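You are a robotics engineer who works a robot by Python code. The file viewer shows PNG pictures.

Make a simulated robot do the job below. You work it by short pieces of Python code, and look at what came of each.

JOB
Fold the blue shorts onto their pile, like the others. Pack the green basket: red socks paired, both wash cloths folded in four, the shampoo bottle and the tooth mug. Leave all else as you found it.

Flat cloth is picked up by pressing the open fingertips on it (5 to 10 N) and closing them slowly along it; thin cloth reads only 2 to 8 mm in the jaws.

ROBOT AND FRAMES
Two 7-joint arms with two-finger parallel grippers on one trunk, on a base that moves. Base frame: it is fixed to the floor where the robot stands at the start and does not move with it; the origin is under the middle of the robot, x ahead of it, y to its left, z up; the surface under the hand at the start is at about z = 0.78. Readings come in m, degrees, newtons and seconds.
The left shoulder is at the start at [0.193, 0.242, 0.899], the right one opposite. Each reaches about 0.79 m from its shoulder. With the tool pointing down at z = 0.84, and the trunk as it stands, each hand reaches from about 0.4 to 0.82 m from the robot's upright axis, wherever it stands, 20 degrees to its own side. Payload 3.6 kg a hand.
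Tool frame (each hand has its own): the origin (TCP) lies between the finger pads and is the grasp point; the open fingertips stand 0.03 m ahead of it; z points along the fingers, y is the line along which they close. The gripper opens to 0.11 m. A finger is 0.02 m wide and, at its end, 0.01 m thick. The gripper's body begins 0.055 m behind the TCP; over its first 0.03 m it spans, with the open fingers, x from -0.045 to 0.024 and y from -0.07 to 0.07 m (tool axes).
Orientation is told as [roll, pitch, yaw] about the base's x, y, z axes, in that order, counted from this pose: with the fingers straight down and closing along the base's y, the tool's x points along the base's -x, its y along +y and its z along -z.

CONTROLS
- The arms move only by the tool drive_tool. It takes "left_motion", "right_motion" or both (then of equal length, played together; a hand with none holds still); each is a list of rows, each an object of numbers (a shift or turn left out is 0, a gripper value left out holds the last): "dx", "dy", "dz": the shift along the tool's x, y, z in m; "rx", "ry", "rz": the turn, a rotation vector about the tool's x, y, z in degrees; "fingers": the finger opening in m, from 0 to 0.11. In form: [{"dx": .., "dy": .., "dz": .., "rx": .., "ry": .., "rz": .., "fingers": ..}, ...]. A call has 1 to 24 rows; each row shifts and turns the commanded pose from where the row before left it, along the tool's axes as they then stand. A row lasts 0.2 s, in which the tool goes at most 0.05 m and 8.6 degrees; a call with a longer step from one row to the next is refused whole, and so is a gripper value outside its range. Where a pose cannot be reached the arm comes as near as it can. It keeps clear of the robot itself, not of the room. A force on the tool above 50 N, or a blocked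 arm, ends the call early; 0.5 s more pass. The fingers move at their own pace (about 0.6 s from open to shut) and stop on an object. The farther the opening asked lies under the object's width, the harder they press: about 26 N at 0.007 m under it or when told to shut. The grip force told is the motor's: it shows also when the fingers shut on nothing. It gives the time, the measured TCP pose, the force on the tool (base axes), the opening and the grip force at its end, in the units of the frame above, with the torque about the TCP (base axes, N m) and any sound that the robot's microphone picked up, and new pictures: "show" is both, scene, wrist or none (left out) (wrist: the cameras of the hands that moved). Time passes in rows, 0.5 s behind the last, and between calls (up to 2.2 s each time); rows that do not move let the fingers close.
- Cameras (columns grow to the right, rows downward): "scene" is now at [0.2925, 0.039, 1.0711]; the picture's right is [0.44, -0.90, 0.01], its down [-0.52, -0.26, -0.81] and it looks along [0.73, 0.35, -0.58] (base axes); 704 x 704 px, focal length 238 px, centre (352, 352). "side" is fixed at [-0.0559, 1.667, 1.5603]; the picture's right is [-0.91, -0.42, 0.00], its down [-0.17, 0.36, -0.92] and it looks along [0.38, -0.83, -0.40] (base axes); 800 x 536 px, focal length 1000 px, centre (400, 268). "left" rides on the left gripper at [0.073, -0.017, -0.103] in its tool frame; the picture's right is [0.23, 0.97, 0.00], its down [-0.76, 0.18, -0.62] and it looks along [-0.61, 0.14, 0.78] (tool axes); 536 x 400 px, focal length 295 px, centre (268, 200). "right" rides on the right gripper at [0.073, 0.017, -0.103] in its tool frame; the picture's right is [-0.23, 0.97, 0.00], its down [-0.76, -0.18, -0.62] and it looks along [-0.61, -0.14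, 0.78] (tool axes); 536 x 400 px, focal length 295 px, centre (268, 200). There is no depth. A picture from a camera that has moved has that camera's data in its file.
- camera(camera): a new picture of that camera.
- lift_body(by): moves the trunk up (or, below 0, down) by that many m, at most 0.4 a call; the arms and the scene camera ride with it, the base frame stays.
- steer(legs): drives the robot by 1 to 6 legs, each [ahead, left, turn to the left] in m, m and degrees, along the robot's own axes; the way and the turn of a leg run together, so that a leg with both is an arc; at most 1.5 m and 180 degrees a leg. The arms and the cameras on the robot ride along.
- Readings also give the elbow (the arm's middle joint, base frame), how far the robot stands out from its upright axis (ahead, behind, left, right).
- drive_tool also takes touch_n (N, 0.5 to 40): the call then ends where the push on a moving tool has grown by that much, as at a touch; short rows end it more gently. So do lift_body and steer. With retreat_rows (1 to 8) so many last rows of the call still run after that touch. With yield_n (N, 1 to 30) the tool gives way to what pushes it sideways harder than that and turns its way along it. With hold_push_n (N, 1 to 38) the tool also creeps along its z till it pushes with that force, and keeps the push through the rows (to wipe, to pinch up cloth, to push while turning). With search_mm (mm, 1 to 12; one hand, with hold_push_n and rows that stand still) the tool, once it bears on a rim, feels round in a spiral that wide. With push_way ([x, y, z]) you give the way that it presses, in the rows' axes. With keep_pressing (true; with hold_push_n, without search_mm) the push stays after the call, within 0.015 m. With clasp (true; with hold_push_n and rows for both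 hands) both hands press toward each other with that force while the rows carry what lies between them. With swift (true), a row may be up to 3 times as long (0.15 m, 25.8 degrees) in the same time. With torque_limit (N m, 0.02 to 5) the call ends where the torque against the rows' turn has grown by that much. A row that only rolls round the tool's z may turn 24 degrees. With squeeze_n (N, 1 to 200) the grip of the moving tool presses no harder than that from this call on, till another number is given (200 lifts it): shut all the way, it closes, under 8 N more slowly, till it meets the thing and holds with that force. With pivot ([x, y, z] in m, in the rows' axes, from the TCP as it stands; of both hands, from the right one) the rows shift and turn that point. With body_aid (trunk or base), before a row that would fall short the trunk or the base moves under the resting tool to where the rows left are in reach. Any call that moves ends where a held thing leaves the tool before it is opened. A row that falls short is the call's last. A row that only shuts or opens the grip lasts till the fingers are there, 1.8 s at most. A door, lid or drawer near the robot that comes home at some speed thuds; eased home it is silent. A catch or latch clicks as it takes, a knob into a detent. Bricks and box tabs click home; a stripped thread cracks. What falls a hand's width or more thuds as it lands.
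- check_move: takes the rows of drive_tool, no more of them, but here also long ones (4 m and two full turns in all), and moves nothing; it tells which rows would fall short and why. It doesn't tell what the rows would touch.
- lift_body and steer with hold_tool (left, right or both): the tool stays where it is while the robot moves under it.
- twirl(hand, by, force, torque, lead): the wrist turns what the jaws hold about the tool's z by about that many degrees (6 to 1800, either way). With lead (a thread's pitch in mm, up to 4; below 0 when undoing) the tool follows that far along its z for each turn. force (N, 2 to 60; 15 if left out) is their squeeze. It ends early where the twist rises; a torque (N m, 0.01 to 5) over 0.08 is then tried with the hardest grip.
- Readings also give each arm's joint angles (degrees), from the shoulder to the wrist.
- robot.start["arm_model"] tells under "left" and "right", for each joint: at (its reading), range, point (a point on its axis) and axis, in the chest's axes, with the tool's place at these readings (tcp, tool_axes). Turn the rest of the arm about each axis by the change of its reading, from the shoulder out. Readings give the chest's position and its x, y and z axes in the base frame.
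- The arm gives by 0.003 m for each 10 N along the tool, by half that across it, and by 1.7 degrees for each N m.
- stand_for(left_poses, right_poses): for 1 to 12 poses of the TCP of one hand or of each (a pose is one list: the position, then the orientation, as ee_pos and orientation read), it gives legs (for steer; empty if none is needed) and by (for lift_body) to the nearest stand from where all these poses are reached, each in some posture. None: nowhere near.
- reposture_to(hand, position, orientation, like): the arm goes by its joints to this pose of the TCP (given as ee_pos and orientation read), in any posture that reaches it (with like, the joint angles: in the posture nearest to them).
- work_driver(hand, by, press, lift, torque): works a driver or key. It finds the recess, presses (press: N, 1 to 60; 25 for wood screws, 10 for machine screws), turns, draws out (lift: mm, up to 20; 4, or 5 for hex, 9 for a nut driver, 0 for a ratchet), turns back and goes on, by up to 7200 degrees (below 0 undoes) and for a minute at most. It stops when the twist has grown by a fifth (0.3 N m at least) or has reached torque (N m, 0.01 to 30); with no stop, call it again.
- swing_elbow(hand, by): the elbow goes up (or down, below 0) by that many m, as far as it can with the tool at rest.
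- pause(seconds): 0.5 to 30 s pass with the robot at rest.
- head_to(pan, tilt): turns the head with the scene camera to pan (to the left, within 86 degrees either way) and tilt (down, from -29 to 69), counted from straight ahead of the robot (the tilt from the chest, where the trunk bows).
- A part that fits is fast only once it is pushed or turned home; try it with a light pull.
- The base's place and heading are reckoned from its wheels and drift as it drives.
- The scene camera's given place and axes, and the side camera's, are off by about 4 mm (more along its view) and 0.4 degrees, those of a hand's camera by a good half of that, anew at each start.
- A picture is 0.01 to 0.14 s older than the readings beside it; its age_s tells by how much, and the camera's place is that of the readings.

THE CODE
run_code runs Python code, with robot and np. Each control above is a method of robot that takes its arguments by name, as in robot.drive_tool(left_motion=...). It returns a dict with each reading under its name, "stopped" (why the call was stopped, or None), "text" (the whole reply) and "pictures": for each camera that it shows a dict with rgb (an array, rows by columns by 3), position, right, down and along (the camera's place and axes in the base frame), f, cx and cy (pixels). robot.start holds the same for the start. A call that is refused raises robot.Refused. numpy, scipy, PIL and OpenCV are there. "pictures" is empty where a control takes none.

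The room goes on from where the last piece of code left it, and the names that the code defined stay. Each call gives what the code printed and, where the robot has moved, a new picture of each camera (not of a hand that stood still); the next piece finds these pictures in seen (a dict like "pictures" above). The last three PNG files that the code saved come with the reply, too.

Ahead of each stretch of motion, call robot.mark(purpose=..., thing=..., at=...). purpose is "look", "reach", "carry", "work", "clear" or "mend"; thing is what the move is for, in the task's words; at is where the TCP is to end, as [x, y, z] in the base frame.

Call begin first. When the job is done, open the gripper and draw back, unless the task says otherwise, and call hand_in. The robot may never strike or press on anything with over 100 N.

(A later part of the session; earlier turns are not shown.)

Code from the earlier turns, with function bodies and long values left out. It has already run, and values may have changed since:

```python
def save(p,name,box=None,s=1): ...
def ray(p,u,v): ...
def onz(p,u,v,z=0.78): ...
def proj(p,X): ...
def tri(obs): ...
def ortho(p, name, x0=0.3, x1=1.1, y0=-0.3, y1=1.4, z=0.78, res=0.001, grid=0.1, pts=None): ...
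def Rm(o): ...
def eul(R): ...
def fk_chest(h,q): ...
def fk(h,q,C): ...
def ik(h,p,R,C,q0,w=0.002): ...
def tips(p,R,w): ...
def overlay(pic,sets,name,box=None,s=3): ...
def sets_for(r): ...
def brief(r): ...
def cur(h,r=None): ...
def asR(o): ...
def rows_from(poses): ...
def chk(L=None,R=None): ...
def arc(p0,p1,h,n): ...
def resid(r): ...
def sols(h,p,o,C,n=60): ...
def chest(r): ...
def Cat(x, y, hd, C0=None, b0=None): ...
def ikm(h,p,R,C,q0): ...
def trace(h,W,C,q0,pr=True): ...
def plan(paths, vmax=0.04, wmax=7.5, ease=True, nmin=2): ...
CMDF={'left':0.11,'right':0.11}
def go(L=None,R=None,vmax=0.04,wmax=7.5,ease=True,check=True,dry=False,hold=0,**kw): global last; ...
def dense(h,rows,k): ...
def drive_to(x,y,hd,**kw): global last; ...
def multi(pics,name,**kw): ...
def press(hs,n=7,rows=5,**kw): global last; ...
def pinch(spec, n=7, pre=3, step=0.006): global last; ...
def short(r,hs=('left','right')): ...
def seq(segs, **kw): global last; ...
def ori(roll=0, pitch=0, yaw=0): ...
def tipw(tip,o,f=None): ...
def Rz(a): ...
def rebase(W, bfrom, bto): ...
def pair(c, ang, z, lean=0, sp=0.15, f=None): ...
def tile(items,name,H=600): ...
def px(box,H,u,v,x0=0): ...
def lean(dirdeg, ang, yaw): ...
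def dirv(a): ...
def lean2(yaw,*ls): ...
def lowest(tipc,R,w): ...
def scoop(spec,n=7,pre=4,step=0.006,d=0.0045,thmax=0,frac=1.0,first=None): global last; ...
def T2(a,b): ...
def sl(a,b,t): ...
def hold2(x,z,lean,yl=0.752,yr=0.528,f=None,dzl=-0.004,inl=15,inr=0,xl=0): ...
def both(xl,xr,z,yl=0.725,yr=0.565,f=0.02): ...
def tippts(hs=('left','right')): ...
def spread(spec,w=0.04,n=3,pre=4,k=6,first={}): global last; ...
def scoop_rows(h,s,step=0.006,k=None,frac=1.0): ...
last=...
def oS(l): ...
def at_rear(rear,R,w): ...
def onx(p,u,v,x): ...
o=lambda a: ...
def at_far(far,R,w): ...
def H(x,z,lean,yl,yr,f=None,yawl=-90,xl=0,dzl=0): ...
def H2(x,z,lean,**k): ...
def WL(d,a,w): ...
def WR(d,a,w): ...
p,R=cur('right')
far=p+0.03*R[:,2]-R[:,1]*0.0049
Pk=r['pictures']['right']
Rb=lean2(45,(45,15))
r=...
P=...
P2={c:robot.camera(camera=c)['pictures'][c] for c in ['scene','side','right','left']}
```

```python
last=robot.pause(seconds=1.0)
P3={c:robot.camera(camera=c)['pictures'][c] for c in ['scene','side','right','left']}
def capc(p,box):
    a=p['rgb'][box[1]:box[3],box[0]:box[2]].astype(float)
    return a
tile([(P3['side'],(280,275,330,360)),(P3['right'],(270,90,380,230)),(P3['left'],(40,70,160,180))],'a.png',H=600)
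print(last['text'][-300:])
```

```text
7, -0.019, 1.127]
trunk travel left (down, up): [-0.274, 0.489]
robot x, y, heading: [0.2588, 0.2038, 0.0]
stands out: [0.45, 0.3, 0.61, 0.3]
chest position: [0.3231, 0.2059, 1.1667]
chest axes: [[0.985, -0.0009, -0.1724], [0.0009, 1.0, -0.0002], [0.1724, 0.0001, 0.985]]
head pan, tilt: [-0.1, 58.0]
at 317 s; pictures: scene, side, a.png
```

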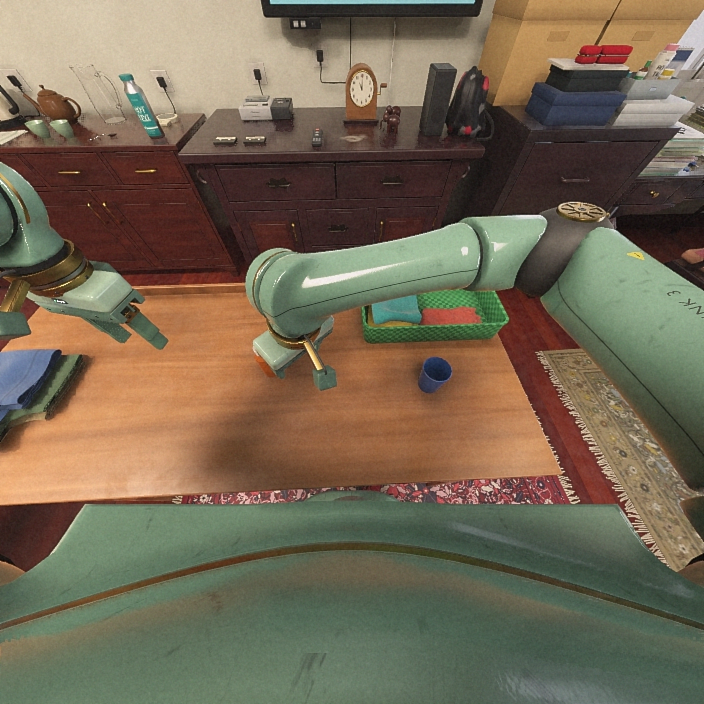

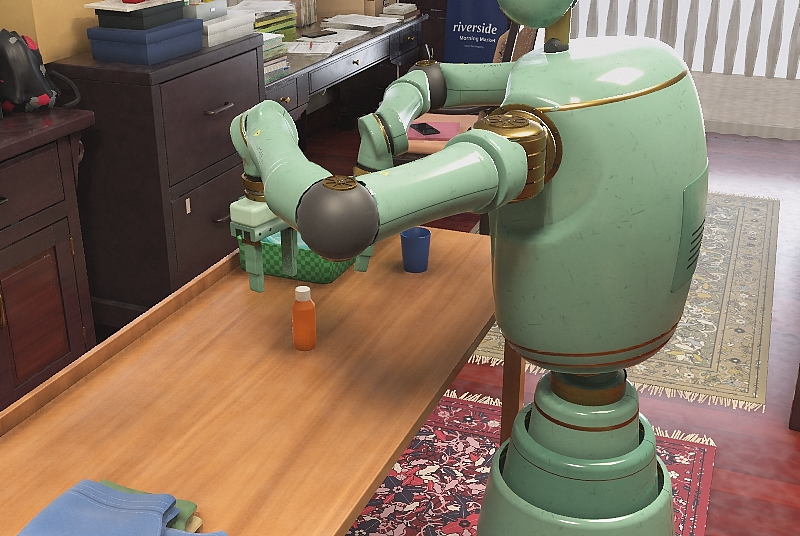

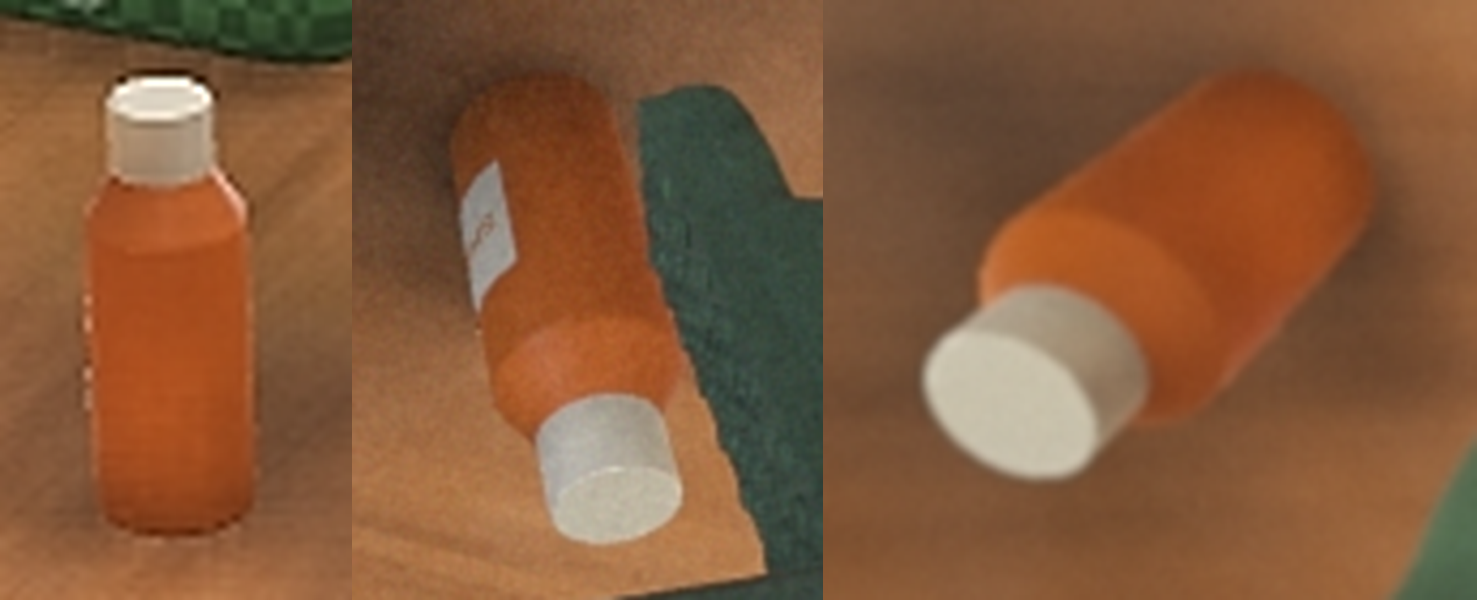

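```python
X,e=tri([(P3['side'],302.7,289.2),(P3['right'],331.4,207.4),(P3['left'],74.3,143.7)]);print(X,e)
X2,e=tri([(P3['right'],331.4,207.4),(P3['left'],74.3,143.7)]);print(X2,e)
print(onz(P3['right'],331.4,207.4,0.8895),onz(P3['left'],74.3,143.7,0.8895))
for ang,ln in ((45,15),(50,18)):
    Rb=lean2(ang,(ang,ln))
    g=np.array([X[0],X[1],0.848])
    chk(R=[(g-0.08*Rb[:,2],Rb),(g,Rb),(g+[0,0,0.1],Rb),([0.935,-0.02,0.95],lean2(0,(0,ln))),([0.935,-0.02,0.853],lean2(0,(0,ln)))])
```

```text
[0.69837412 0.39863395 0.8854006 ] [array([-0.6,  0.9]), array([-0.7,  2.6]), array([-2.1, -2.6])]
[0.69949412 0.39945162 0.88379585] [array([-1.3,  1.9]), array([ 0.5, -2.3])]
[0.69131735 0.39199165 0.8895    ] [0.69837926 0.40237425 0.8895    ]
every row is in reach
every row is in reach
at 317 s; pictures: scene, side
```

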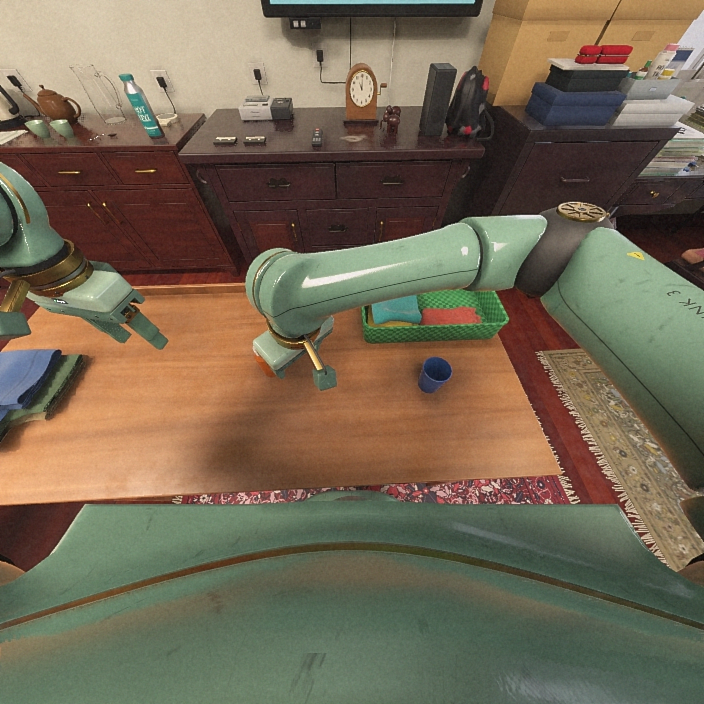

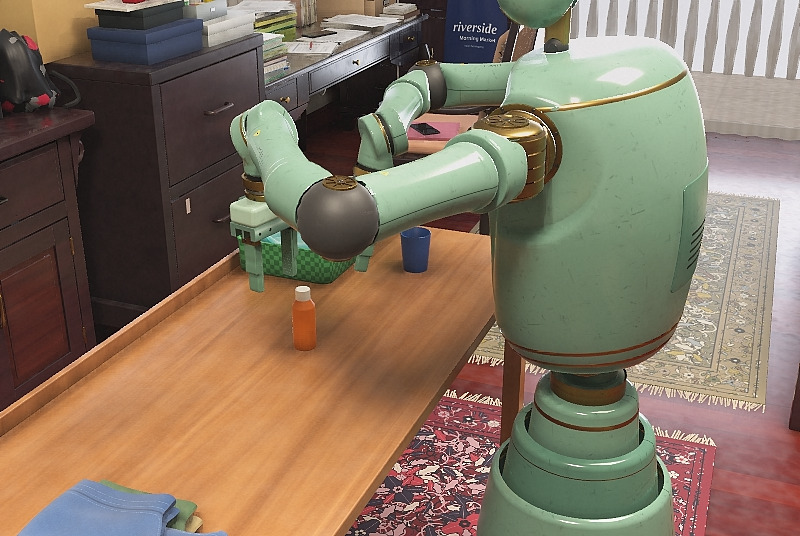

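```python
Rb=lean2(48,(48,16))
g=np.array([0.696,0.396,0.846])
robot.mark(purpose='reach',thing='shampoo bottle',at=g.tolist())
r=go(R=[(g-0.075*Rb[:,2]+np.array([-0.008,-0.009,0.003]),Rb,0.072),(g-0.035*Rb[:,2],Rb,0.072),(g,Rb,0.072)],vmax=0.025)
P={c:robot.camera(camera=c)['pictures'][c] for c in ['scene','side','right','left']}
u,v=proj(P['side'],g)
tile([(P['side'],(int(u-60),int(v-70),int(u+60),int(v+50))),(P['right'],(120,30,420,270)),(P['left'],(0,30,220,230))],'a.png',H=480)
print(proj(P['right'],[g[0],g[1],0.782]),proj(P['right'],[g[0],g[1],0.86]))
```

```text
t=319.5 stop=None 
  right p=[0.6953, 0.3963, 0.8457] o=[0.2, -15.7, 48.1] F=[-0.4, -0.1, 0.2] w=0.0706 gf=0.0 q=[81, -15, -94, 70, 87, -86, 66]
  >> right joints allow a turn about the tool's z of: [110.0, -230.0]
[261.72039793  98.63290967] [271.48347112 214.60976785]
at 319 s; pictures: scene, right, side, a.png
```

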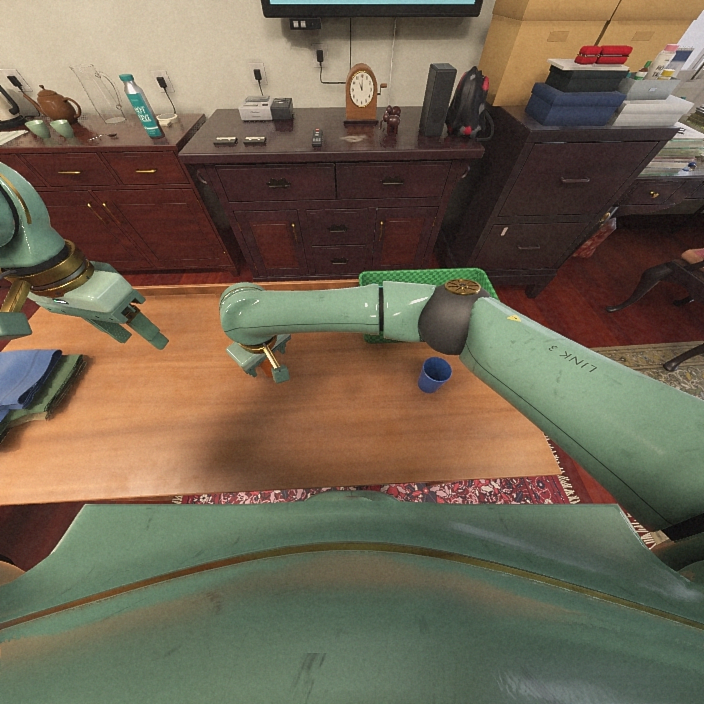

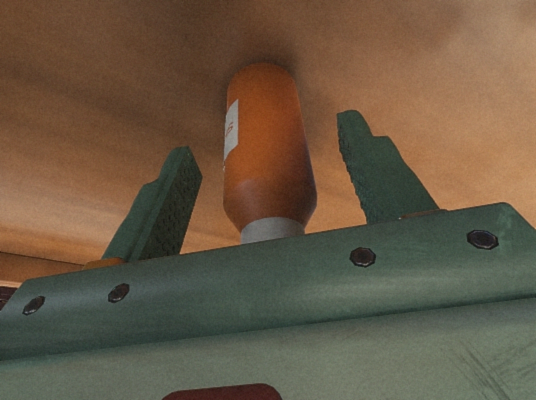

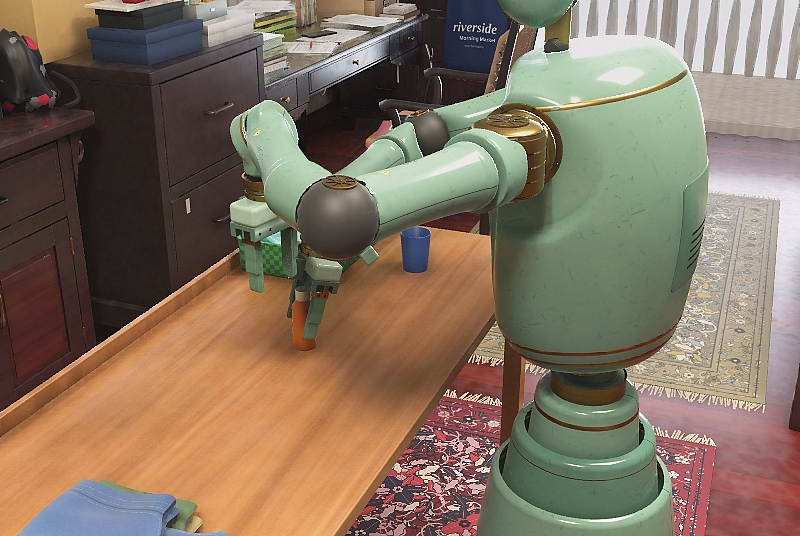

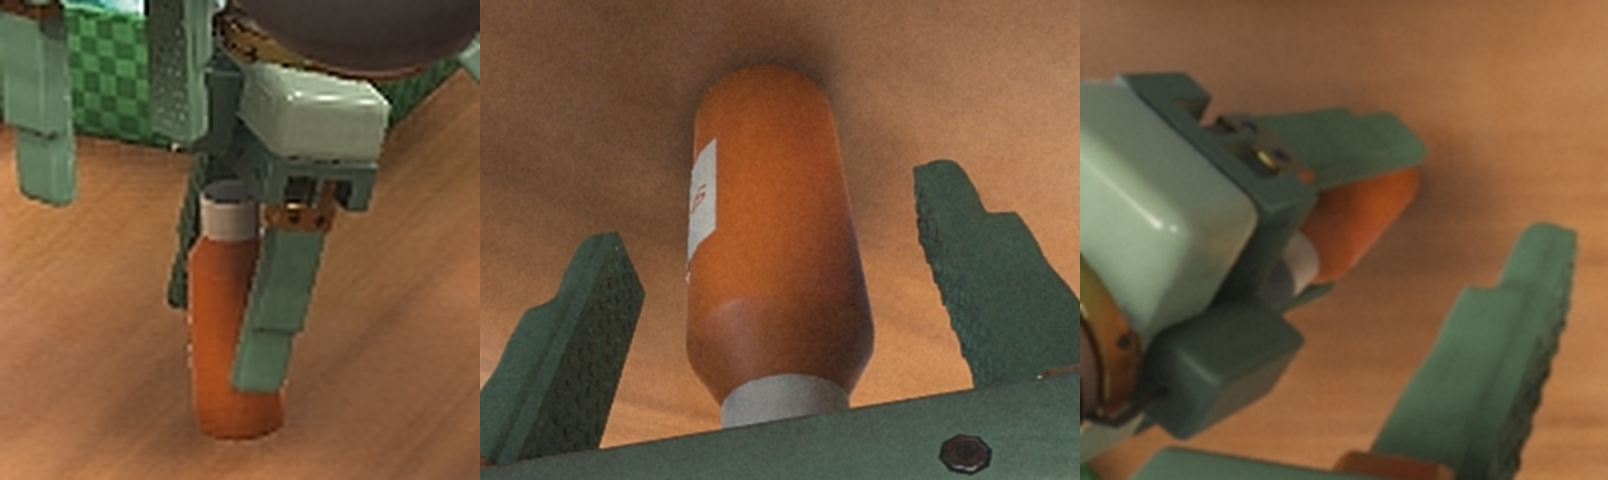

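```python
print(proj(P['right'],[g[0]-0.018*0.67,g[1]-0.018*0.74,0.782]))
robot.mark(purpose='reach',thing='shampoo bottle',at=g.tolist())
last=robot.drive_tool(right_motion=[{'fingers':0.0}],squeeze_n=10);CMDF['right']=0.0;short(last,['right'])
```

```text
[253.63746503  69.20707971]
t=321.4 stop=None 
  right p=[0.6958, 0.3961, 0.8459] o=[-0.1, -15.8, 48.2] F=[-0.2, 0.3, 0.4] w=0.0371 gf=6.8 q=[81, -15, -95, 70, 87, -86, 66]
  >> left_mean force: [-0.24, -0.04, -0.43]
  >> right_mean force: [-0.45, 0.05, 0.08]
  >> right joints allow a turn about the tool's z of: [110.0, -230.0]
at 321 s; pictures: scene, right, side
```

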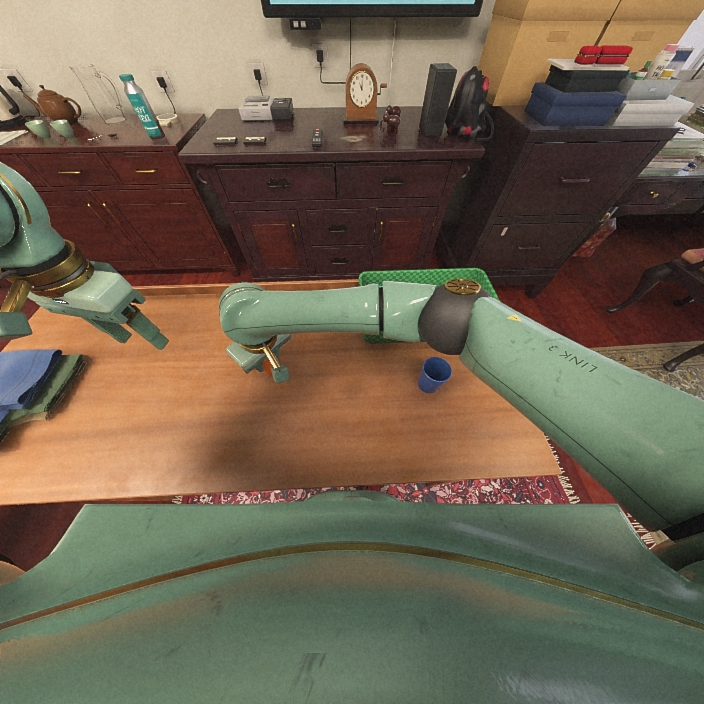

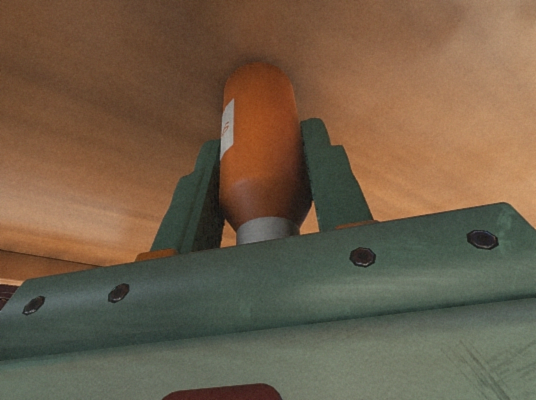

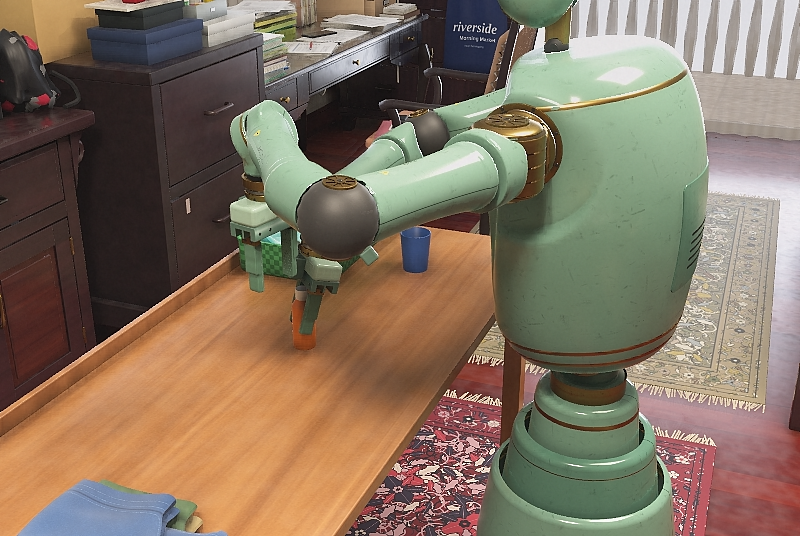

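```python
robot.mark(purpose='carry',thing='shampoo bottle',at=[0.937,-0.02,0.93])
B=lambda a:lean2(a,(a,16))
r=go(R=[([0.699,0.388,0.89],B(48)),([0.75,0.28,0.955],B(36)),([0.87,0.08,0.96],B(12)),([0.936,-0.02,0.93],B(2))],vmax=0.04)
if r:
    P={c:robot.camera(camera=c)['pictures'][c] for c in ['scene','side','right']}
    c=cur('right')[0]
    multi([P['right'],P['scene']],'a.png',x0=0.78,x1=1.02,y0=-0.2,y1=0.1,res=0.0004,grid=0.02,z=0.787,pts=[c])
```

```text
t=324.9 stop=None 
  right p=[0.9345, -0.0215, 0.9276] o=[0.4, -16.2, 1.6] F=[-0.5, 0.3, -0.9] w=0.0367 gf=9.7 q=[90, 29, -82, 63, 99, -90, 60]
  >> right joints allow a turn about the tool's z of: [110.0, -230.0]
at 325 s; pictures: scene, right, side, a.png
```

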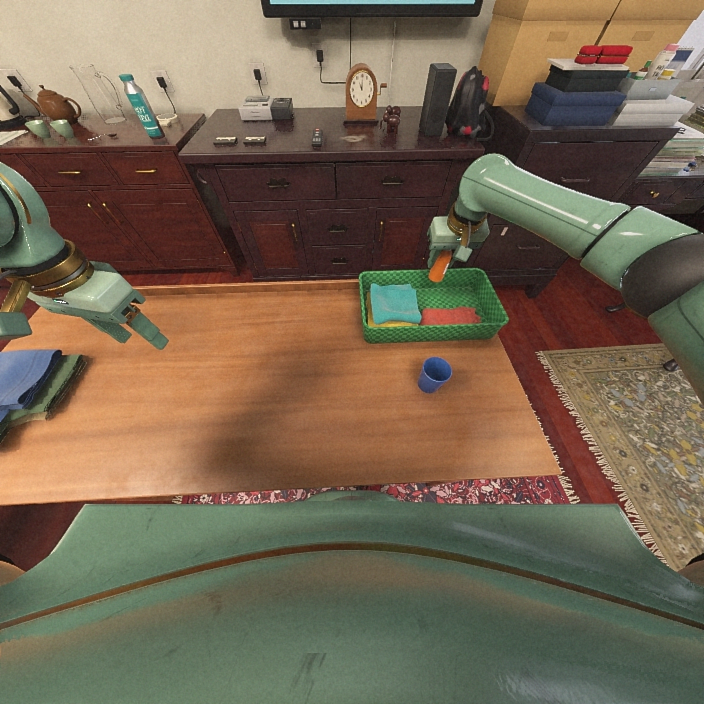

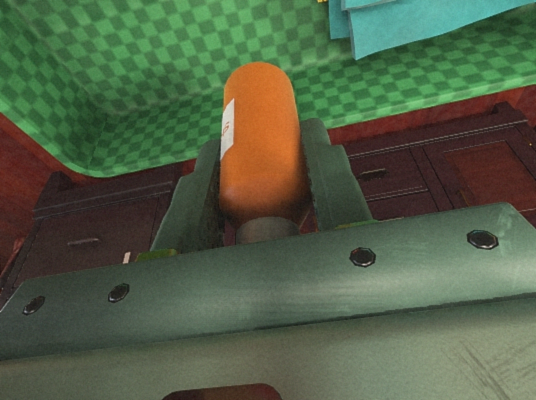

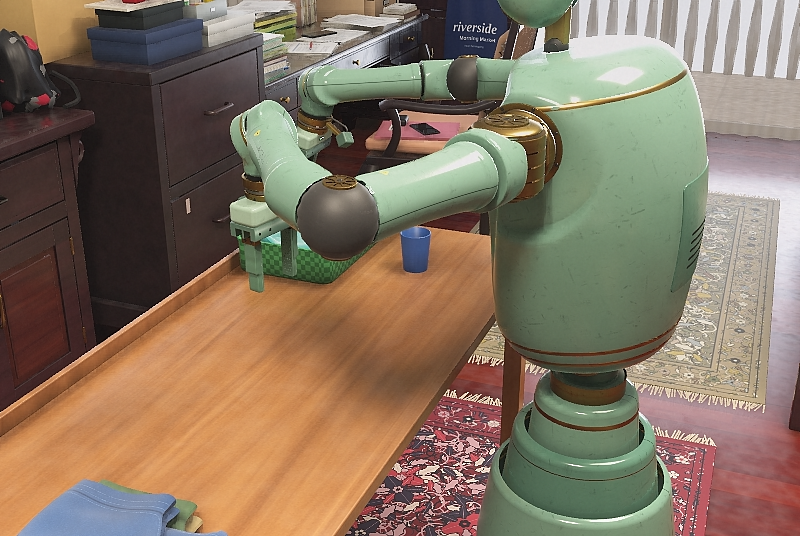

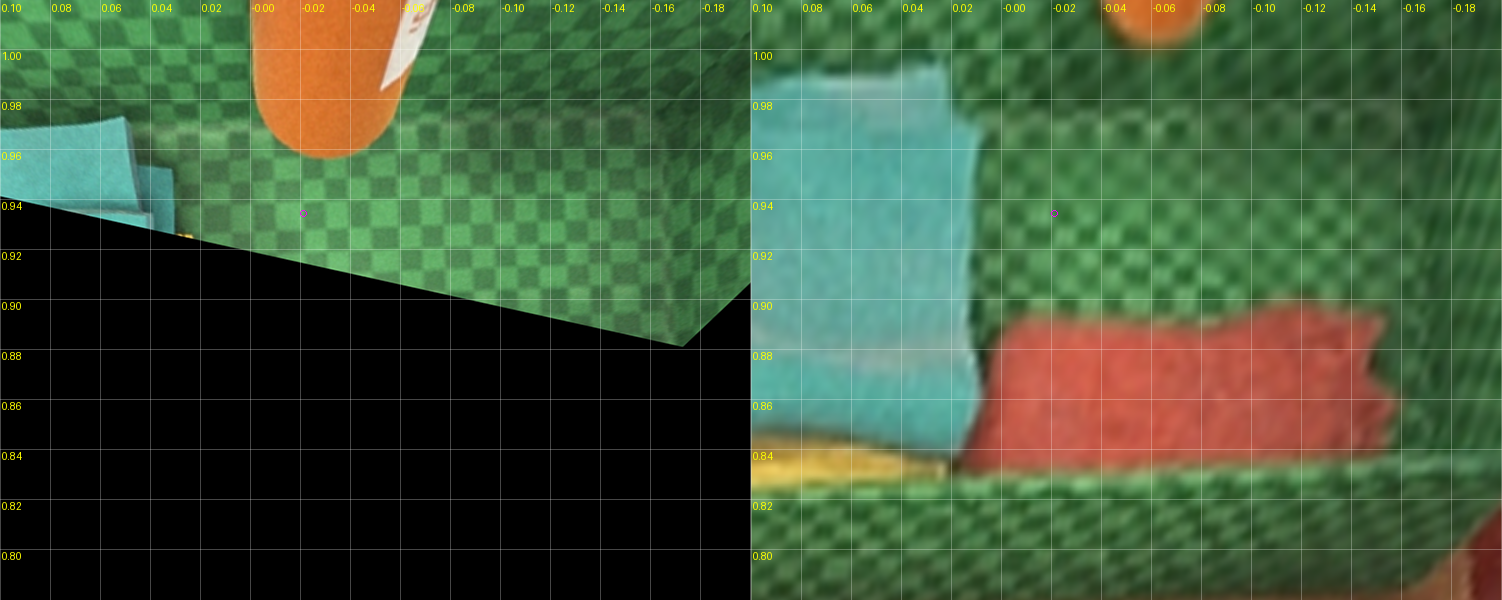

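```python
robot.mark(purpose='carry',thing='shampoo bottle',at=[0.936,-0.019,0.85])
r=go(R=[([0.936,-0.019,0.859],B(2))],vmax=0.025)
r=seq([(5,{'right':([0.936,-0.019,0.844],B(2))})],touch_n=2.0)
```

```text
t=326.2 stop=None 
  right p=[0.9358, -0.0192, 0.8592] o=[-0.2, -15.9, 2.3] F=[-0.5, 0.2, -0.9] w=0.0367 gf=9.2 q=[84, 26, -82, 57, 92, -82, 54]
  >> right joints allow a turn about the tool's z of: [110.0, -220.0]
t=327.7 stop=stopped in row 5 (right hand): the force on the tool changed by as much as was asked; the commanded pose now lies on the row's line, as far along as the tool got 
  right p=[0.9367, -0.0187, 0.8502] o=[-0.2, -15.8, 1.8] F=[-0.5, 0.0, 0.7] w=0.0367 gf=9.8 q=[83, 25, -82, 56, 92, -81, 54]
  >> right joints allow a turn about the tool's z of: [110.0, -220.0]
  >> stopped in row 5 (right hand): the force on the tool changed by as much as was asked; the commanded pose now lies on the row's line, as far along as the tool got
at 328 s; pictures: scene, right, side
```

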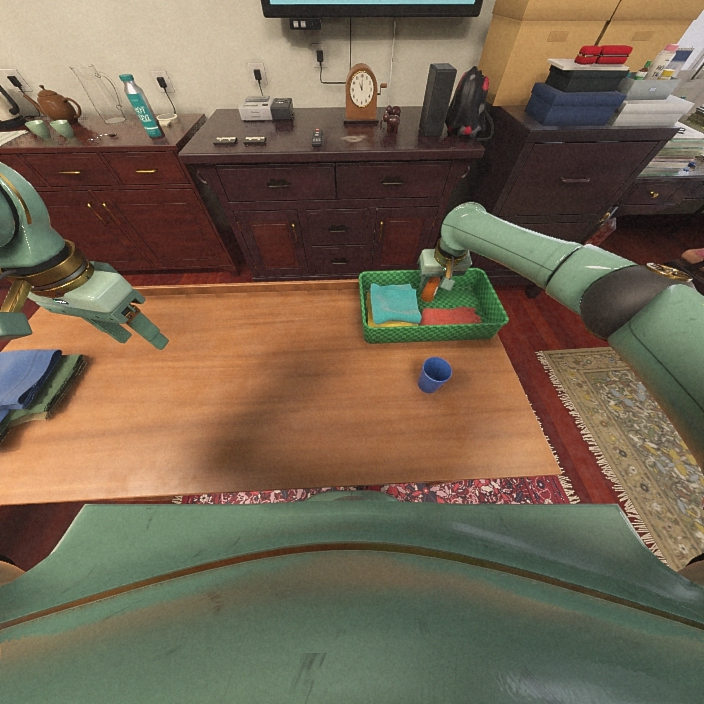

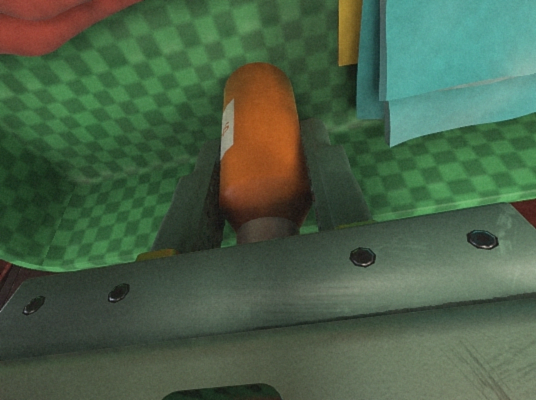

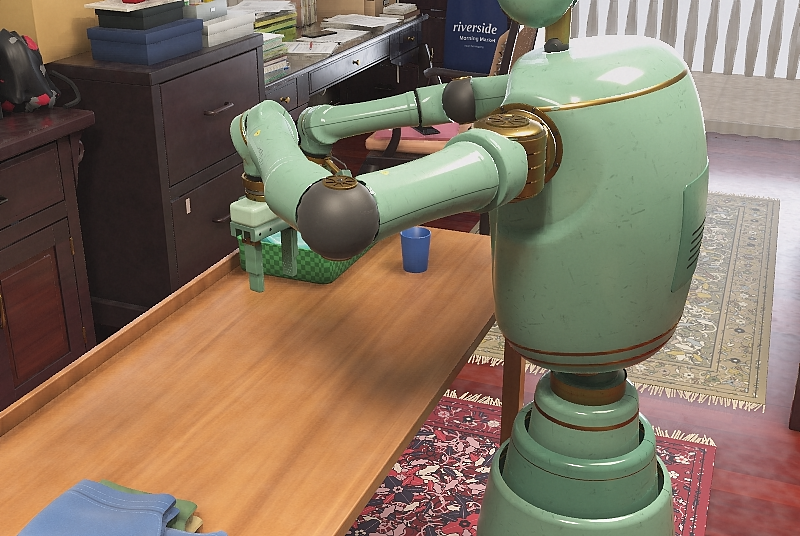

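```python
robot.mark(purpose='clear',thing='shampoo bottle',at=[0.915,-0.019,0.935])
p,R=cur('right')
last=robot.drive_tool(right_motion=[{'fingers':0.042},{'fingers':0.055}]);CMDF['right']=0.055;short(last,['right'])
p,R=cur('right')
robot.mark(purpose='reach',thing='tooth mug',at=[0.648,0.025,0.915])
r=go(R=[(p+[-0.006,0,0.035],B(2),0.056),([0.905,-0.019,0.935],B(2),0.06),([0.78,0.005,0.955],B(1),0.08),([0.648,0.025,0.918],B(0),0.092)],vmax=0.04)
if r:
    P={c:robot.camera(camera=c)['pictures'][c] for c in ['scene','side','right']}
    multi([P['right']],'a.png',x0=0.58,x1=0.76,y0=-0.06,y1=0.11,res=0.0003,grid=0.01,z=0.86)
```

```text
t=328.6 stop=None 
  right p=[0.9363, -0.0186, 0.8505] o=[-0.2, -15.7, 1.8] F=[-0.2, 0.2, 0.0] w=0.0547 gf=0.1 q=[83, 25, -82, 56, 92, -81, 54]
  >> left_mean force: [-0.26, 0.06, -0.47]
  >> right_mean force: [-0.42, 0.15, 0.12]
  >> right joints allow a turn about the tool's z of: [110.0, -220.0]
t=331.0 stop=None 
  right p=[0.6476, 0.0235, 0.9172] o=[-0.1, -16.1, 0.2] F=[-0.3, 0.3, -0.1] w=0.0918 gf=0.0 q=[89, 52, -94, 139, 93, -105, 121]
  >> right joints allow a turn about the tool's z of: [50.0, -290.0]
at 331 s; pictures: scene, right, side, a.png
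```

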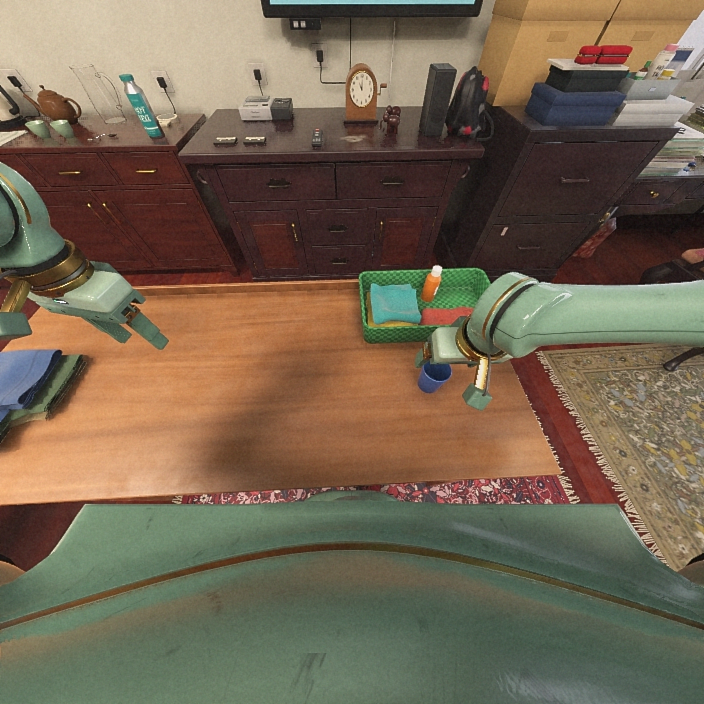

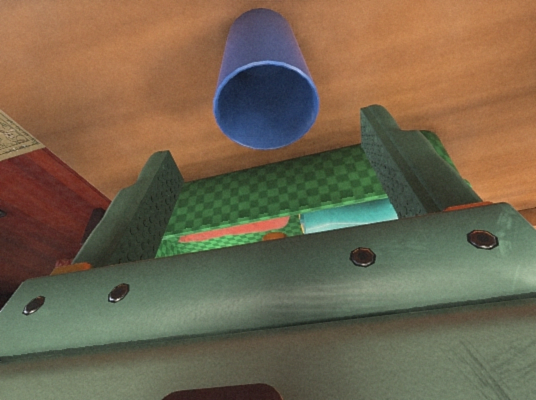

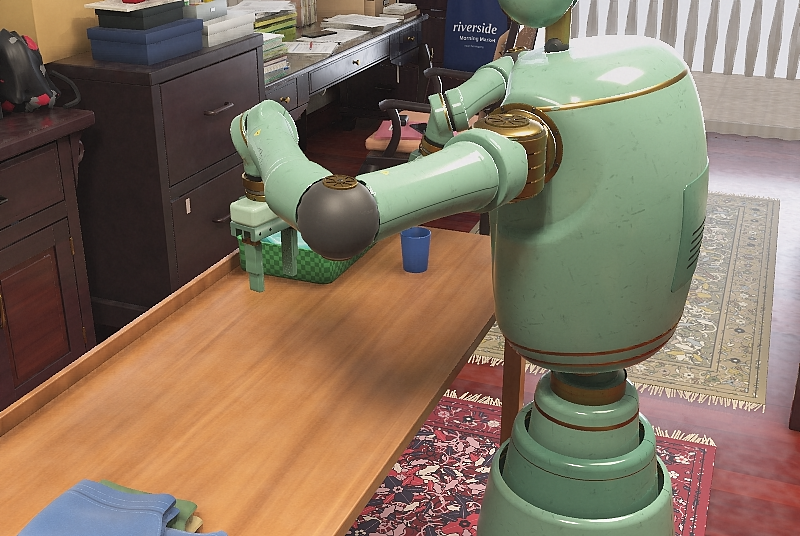

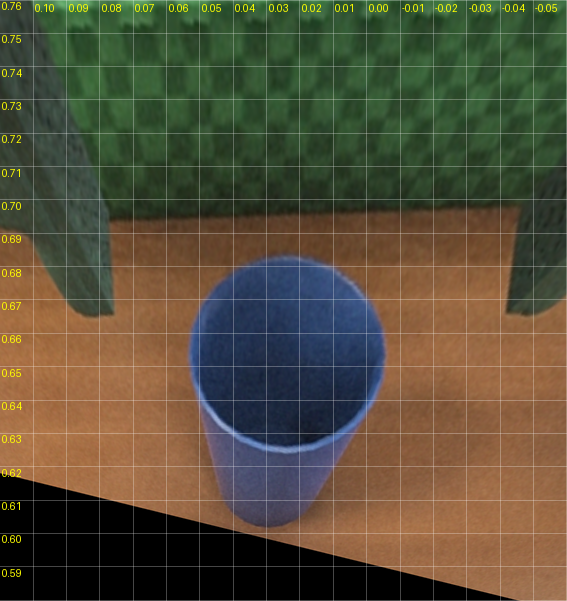

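```python
g=np.array([0.658,0.024,0.851])
robot.mark(purpose='reach',thing='tooth mug',at=g.tolist())
r=go(R=[(g+[-0.006,0,0.03],B(0),0.085),(g,B(0),0.078)],vmax=0.025,show='wrist')
Pm=r['pictures']['right']
ortho(Pm,'a.png',x0=0.60,x1=0.72,y0=-0.04,y1=0.09,res=0.0003,grid=0.01,z=0.859)
```

```text
t=332.1 stop=None 
  right p=[0.658, 0.0242, 0.8505] o=[0.1, -16.2, 0.1] F=[-0.3, 0.2, 0.0] w=0.0799 gf=0.1 q=[79, 50, -96, 132, 78, -98, 116]
  >> right joints allow a turn about the tool's z of: [50.0, -290.0]
at 332 s; pictures: scene, right, side, a.png
```

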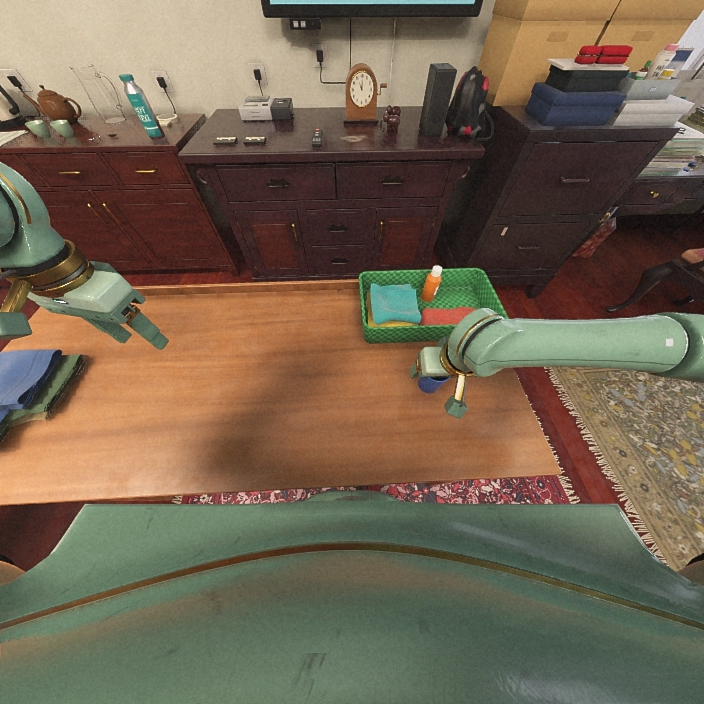

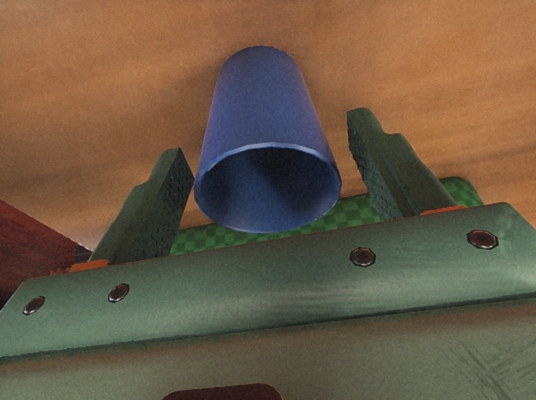

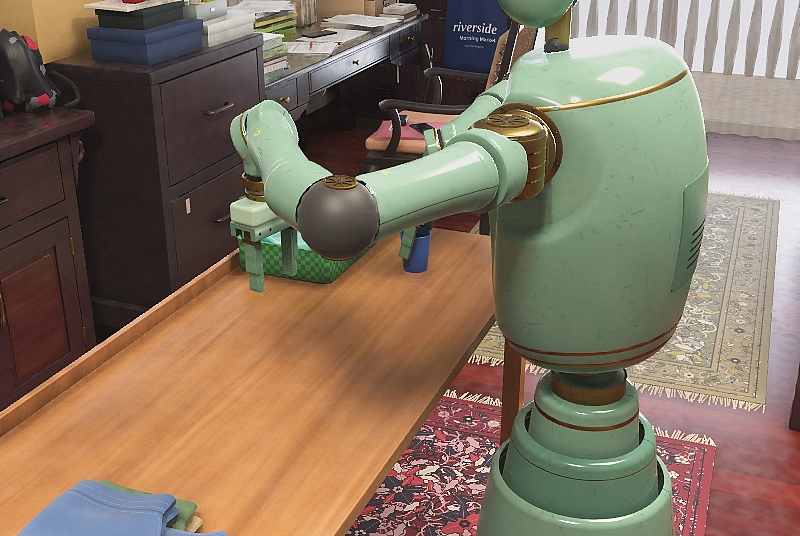

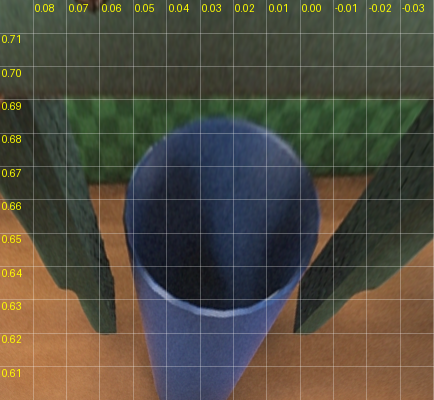

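```python
last=robot.drive_tool(right_motion=[{'fingers':0.0}],squeeze_n=7);CMDF['right']=0.0;short(last,['right'])
if 0.05<last['right_grip_width']<0.063:
    robot.mark(purpose='carry',thing='tooth mug',at=[0.937,-0.106,0.935])
    r=go(R=[([0.661,0.021,0.895],B(0)),([0.735,-0.03,0.955],B(0)),([0.86,-0.092,0.96],B(1)),([0.937,-0.106,0.935],B(2))],vmax=0.035)
    if r:
        P={c:robot.camera(camera=c)['pictures'][c] for c in ['scene','side','right']}
        c=cur('right')[0]
        multi([P['right'],P['scene']],'a.png',x0=0.78,x1=1.02,y0=-0.2,y1=0.1,res=0.0004,grid=0.02,z=0.787,pts=[c])
```

```text
t=334.1 stop=None 
  right p=[0.6582, 0.0241, 0.8507] o=[0.1, -16.0, 0.1] F=[-0.4, 0.3, -0.1] w=0.0587 gf=6.3 q=[79, 50, -96, 132, 79, -98, 116]
  >> left_mean force: [-0.31, 0.14, -0.48]
  >> right_mean force: [-0.41, 0.12, -0.11]
  >> right joints allow a turn about the tool's z of: [50.0, -290.0]
t=337.0 stop=None 
  right p=[0.9364, -0.1072, 0.9351] o=[0.2, -15.9, 2.1] F=[-0.5, 0.1, -0.2] w=0.0587 gf=6.5 q=[90, 36, -79, 60, 101, -90, 48]
  >> right joints allow a turn about the tool's z of: [120.0, -220.0]
at 337 s; pictures: scene, right, side, a.png
```

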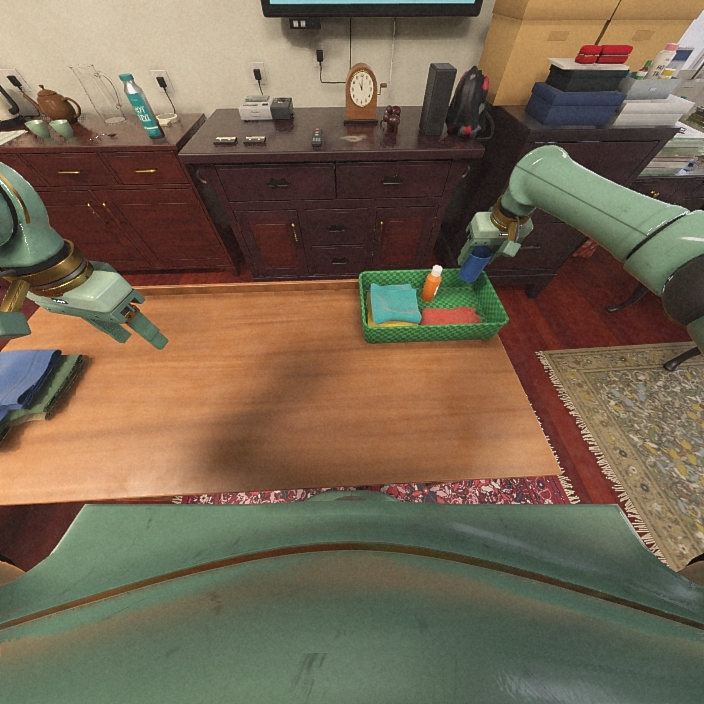

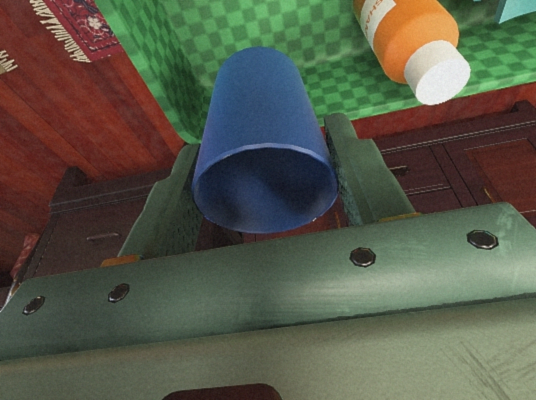

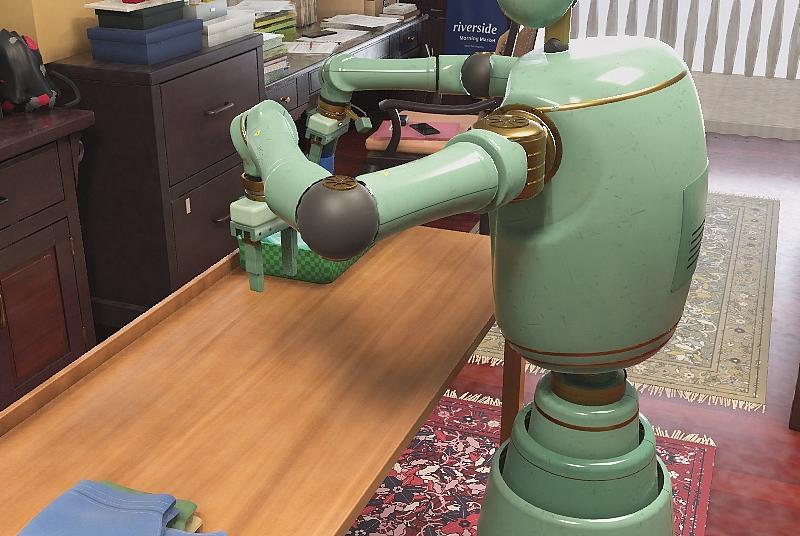

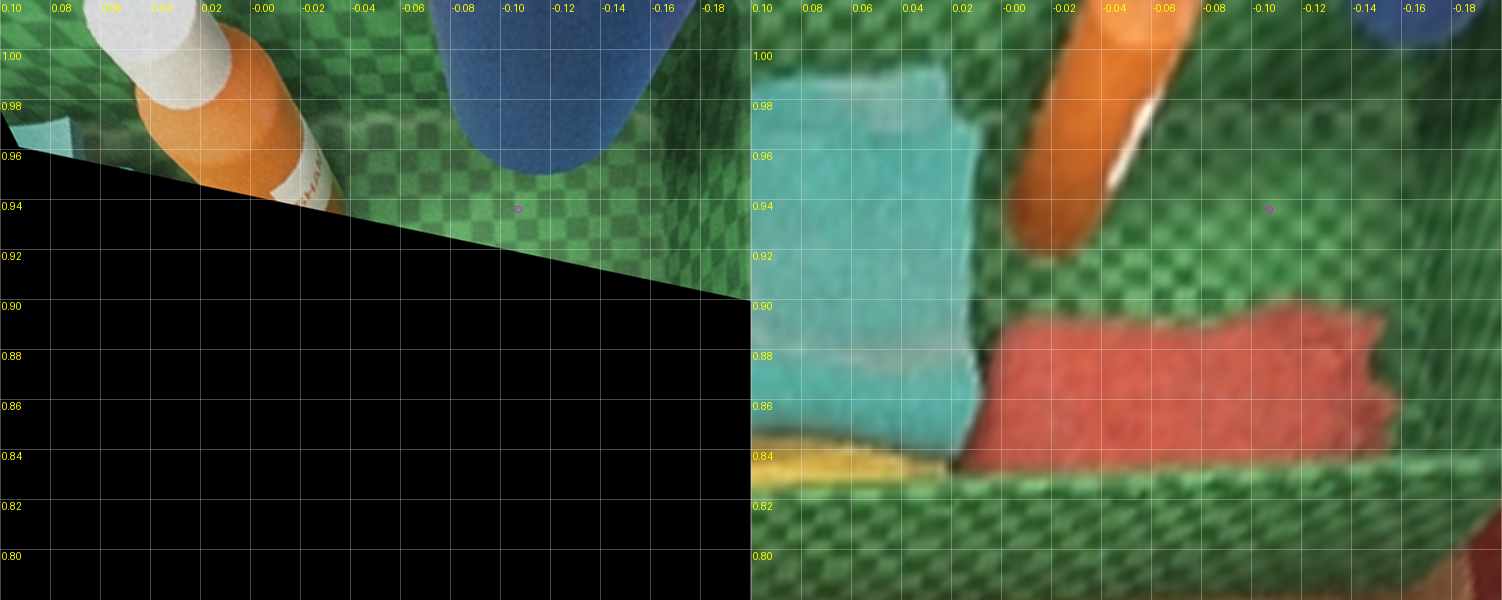

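```python
robot.mark(purpose='carry',thing='tooth mug',at=[0.937,-0.107,0.855])
r=go(R=[([0.937,-0.107,0.864],B(2))],vmax=0.022)
r=seq([(5,{'right':([0.937,-0.107,0.849],B(2))})],touch_n=2.0)
```

```text
t=338.3 stop=None 
  right p=[0.9368, -0.1063, 0.8639] o=[0.1, -16.4, 1.5] F=[-0.4, 0.1, -0.3] w=0.0587 gf=6.1 q=[83, 34, -79, 56, 94, -80, 44]
  >> right joints allow a turn about the tool's z of: [130.0, -210.0]
t=339.8 stop=stopped in row 5 (right hand): the force on the tool changed by as much as was asked; the commanded pose now lies on the row's line, as far along as the tool got 
  right p=[0.9374, -0.1065, 0.8555] o=[0.1, -15.9, 2.0] F=[-0.2, -0.1, 0.4] w=0.0587 gf=7.0 q=[82, 33, -78, 54, 94, -80, 42]
  >> right joints allow a turn about the tool's z of: [130.0, -210.0]
  >> stopped in row 5 (right hand): the force on the tool changed by as much as was asked; the commanded pose now lies on the row's line, as far along as the tool got
at 340 s; pictures: scene, right, side
```

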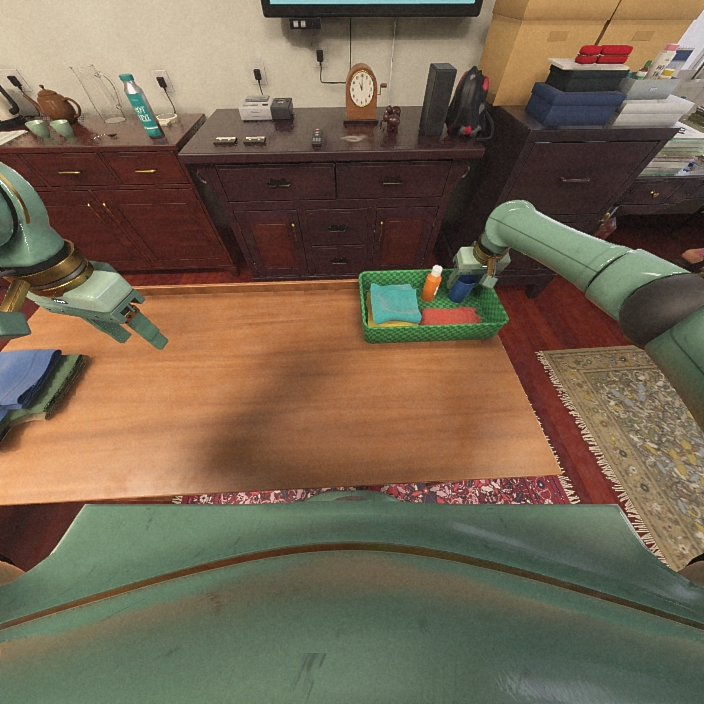

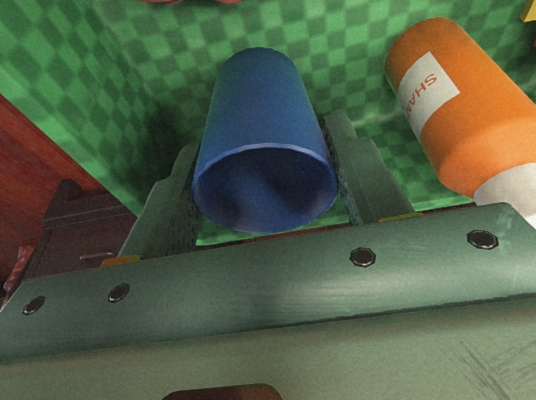

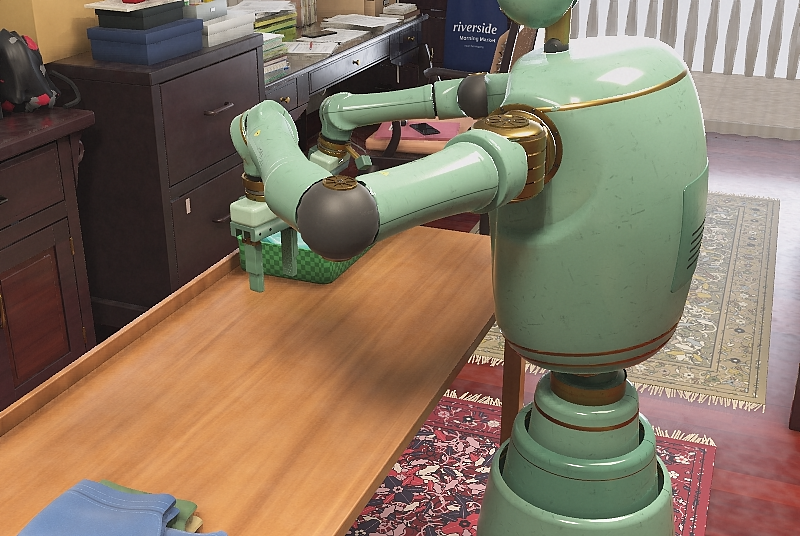

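```python
robot.mark(purpose='clear',thing='tooth mug',at=[0.72,-0.06,1.04])
last=robot.drive_tool(right_motion=[{'fingers':0.063},{'fingers':0.071}]);CMDF['right']=0.071;short(last,['right'])
p,R=cur('right')
r=go(R=[(p+[-0.005,0,0.035],B(2),0.071),([0.912,-0.106,0.94],B(2),0.074),([0.82,-0.085,1.01],lean2(5,(5,12)),0.085),([0.72,-0.06,1.04],lean2(10,(10,8)),0.09)],vmax=0.04)
P={c:robot.camera(camera=c)['pictures'][c] for c in ['scene','side','right']}
tile([(P['scene'],(345,250,525,355)),(P['right'],(60,0,520,250))],'a.png',H=480)
```

```text
t=340.5 stop=None 
  right p=[0.9367, -0.1063, 0.8558] o=[0.1, -15.8, 2.0] F=[-0.4, 0.0, 0.0] w=0.0709 gf=0.1 q=[82, 33, -78, 54, 94, -80, 42]
  >> left_mean force: [-0.36, 0.12, -0.5]
  >> right_mean force: [-0.45, 0.14, 0.16]
  >> right joints allow a turn about the tool's z of: [130.0, -210.0]
t=342.9 stop=None 
  right p=[0.7201, -0.0607, 1.0394] o=[0.1, -8.1, 10.1] F=[-0.2, 0.0, 0.0] w=0.0907 gf=0.1 q=[104, 60, -82, 118, 129, -114, 86]
  >> right joints allow a turn about the tool's z of: [90.0, -290.0]
at 343 s; pictures: scene, right, side, a.png
```

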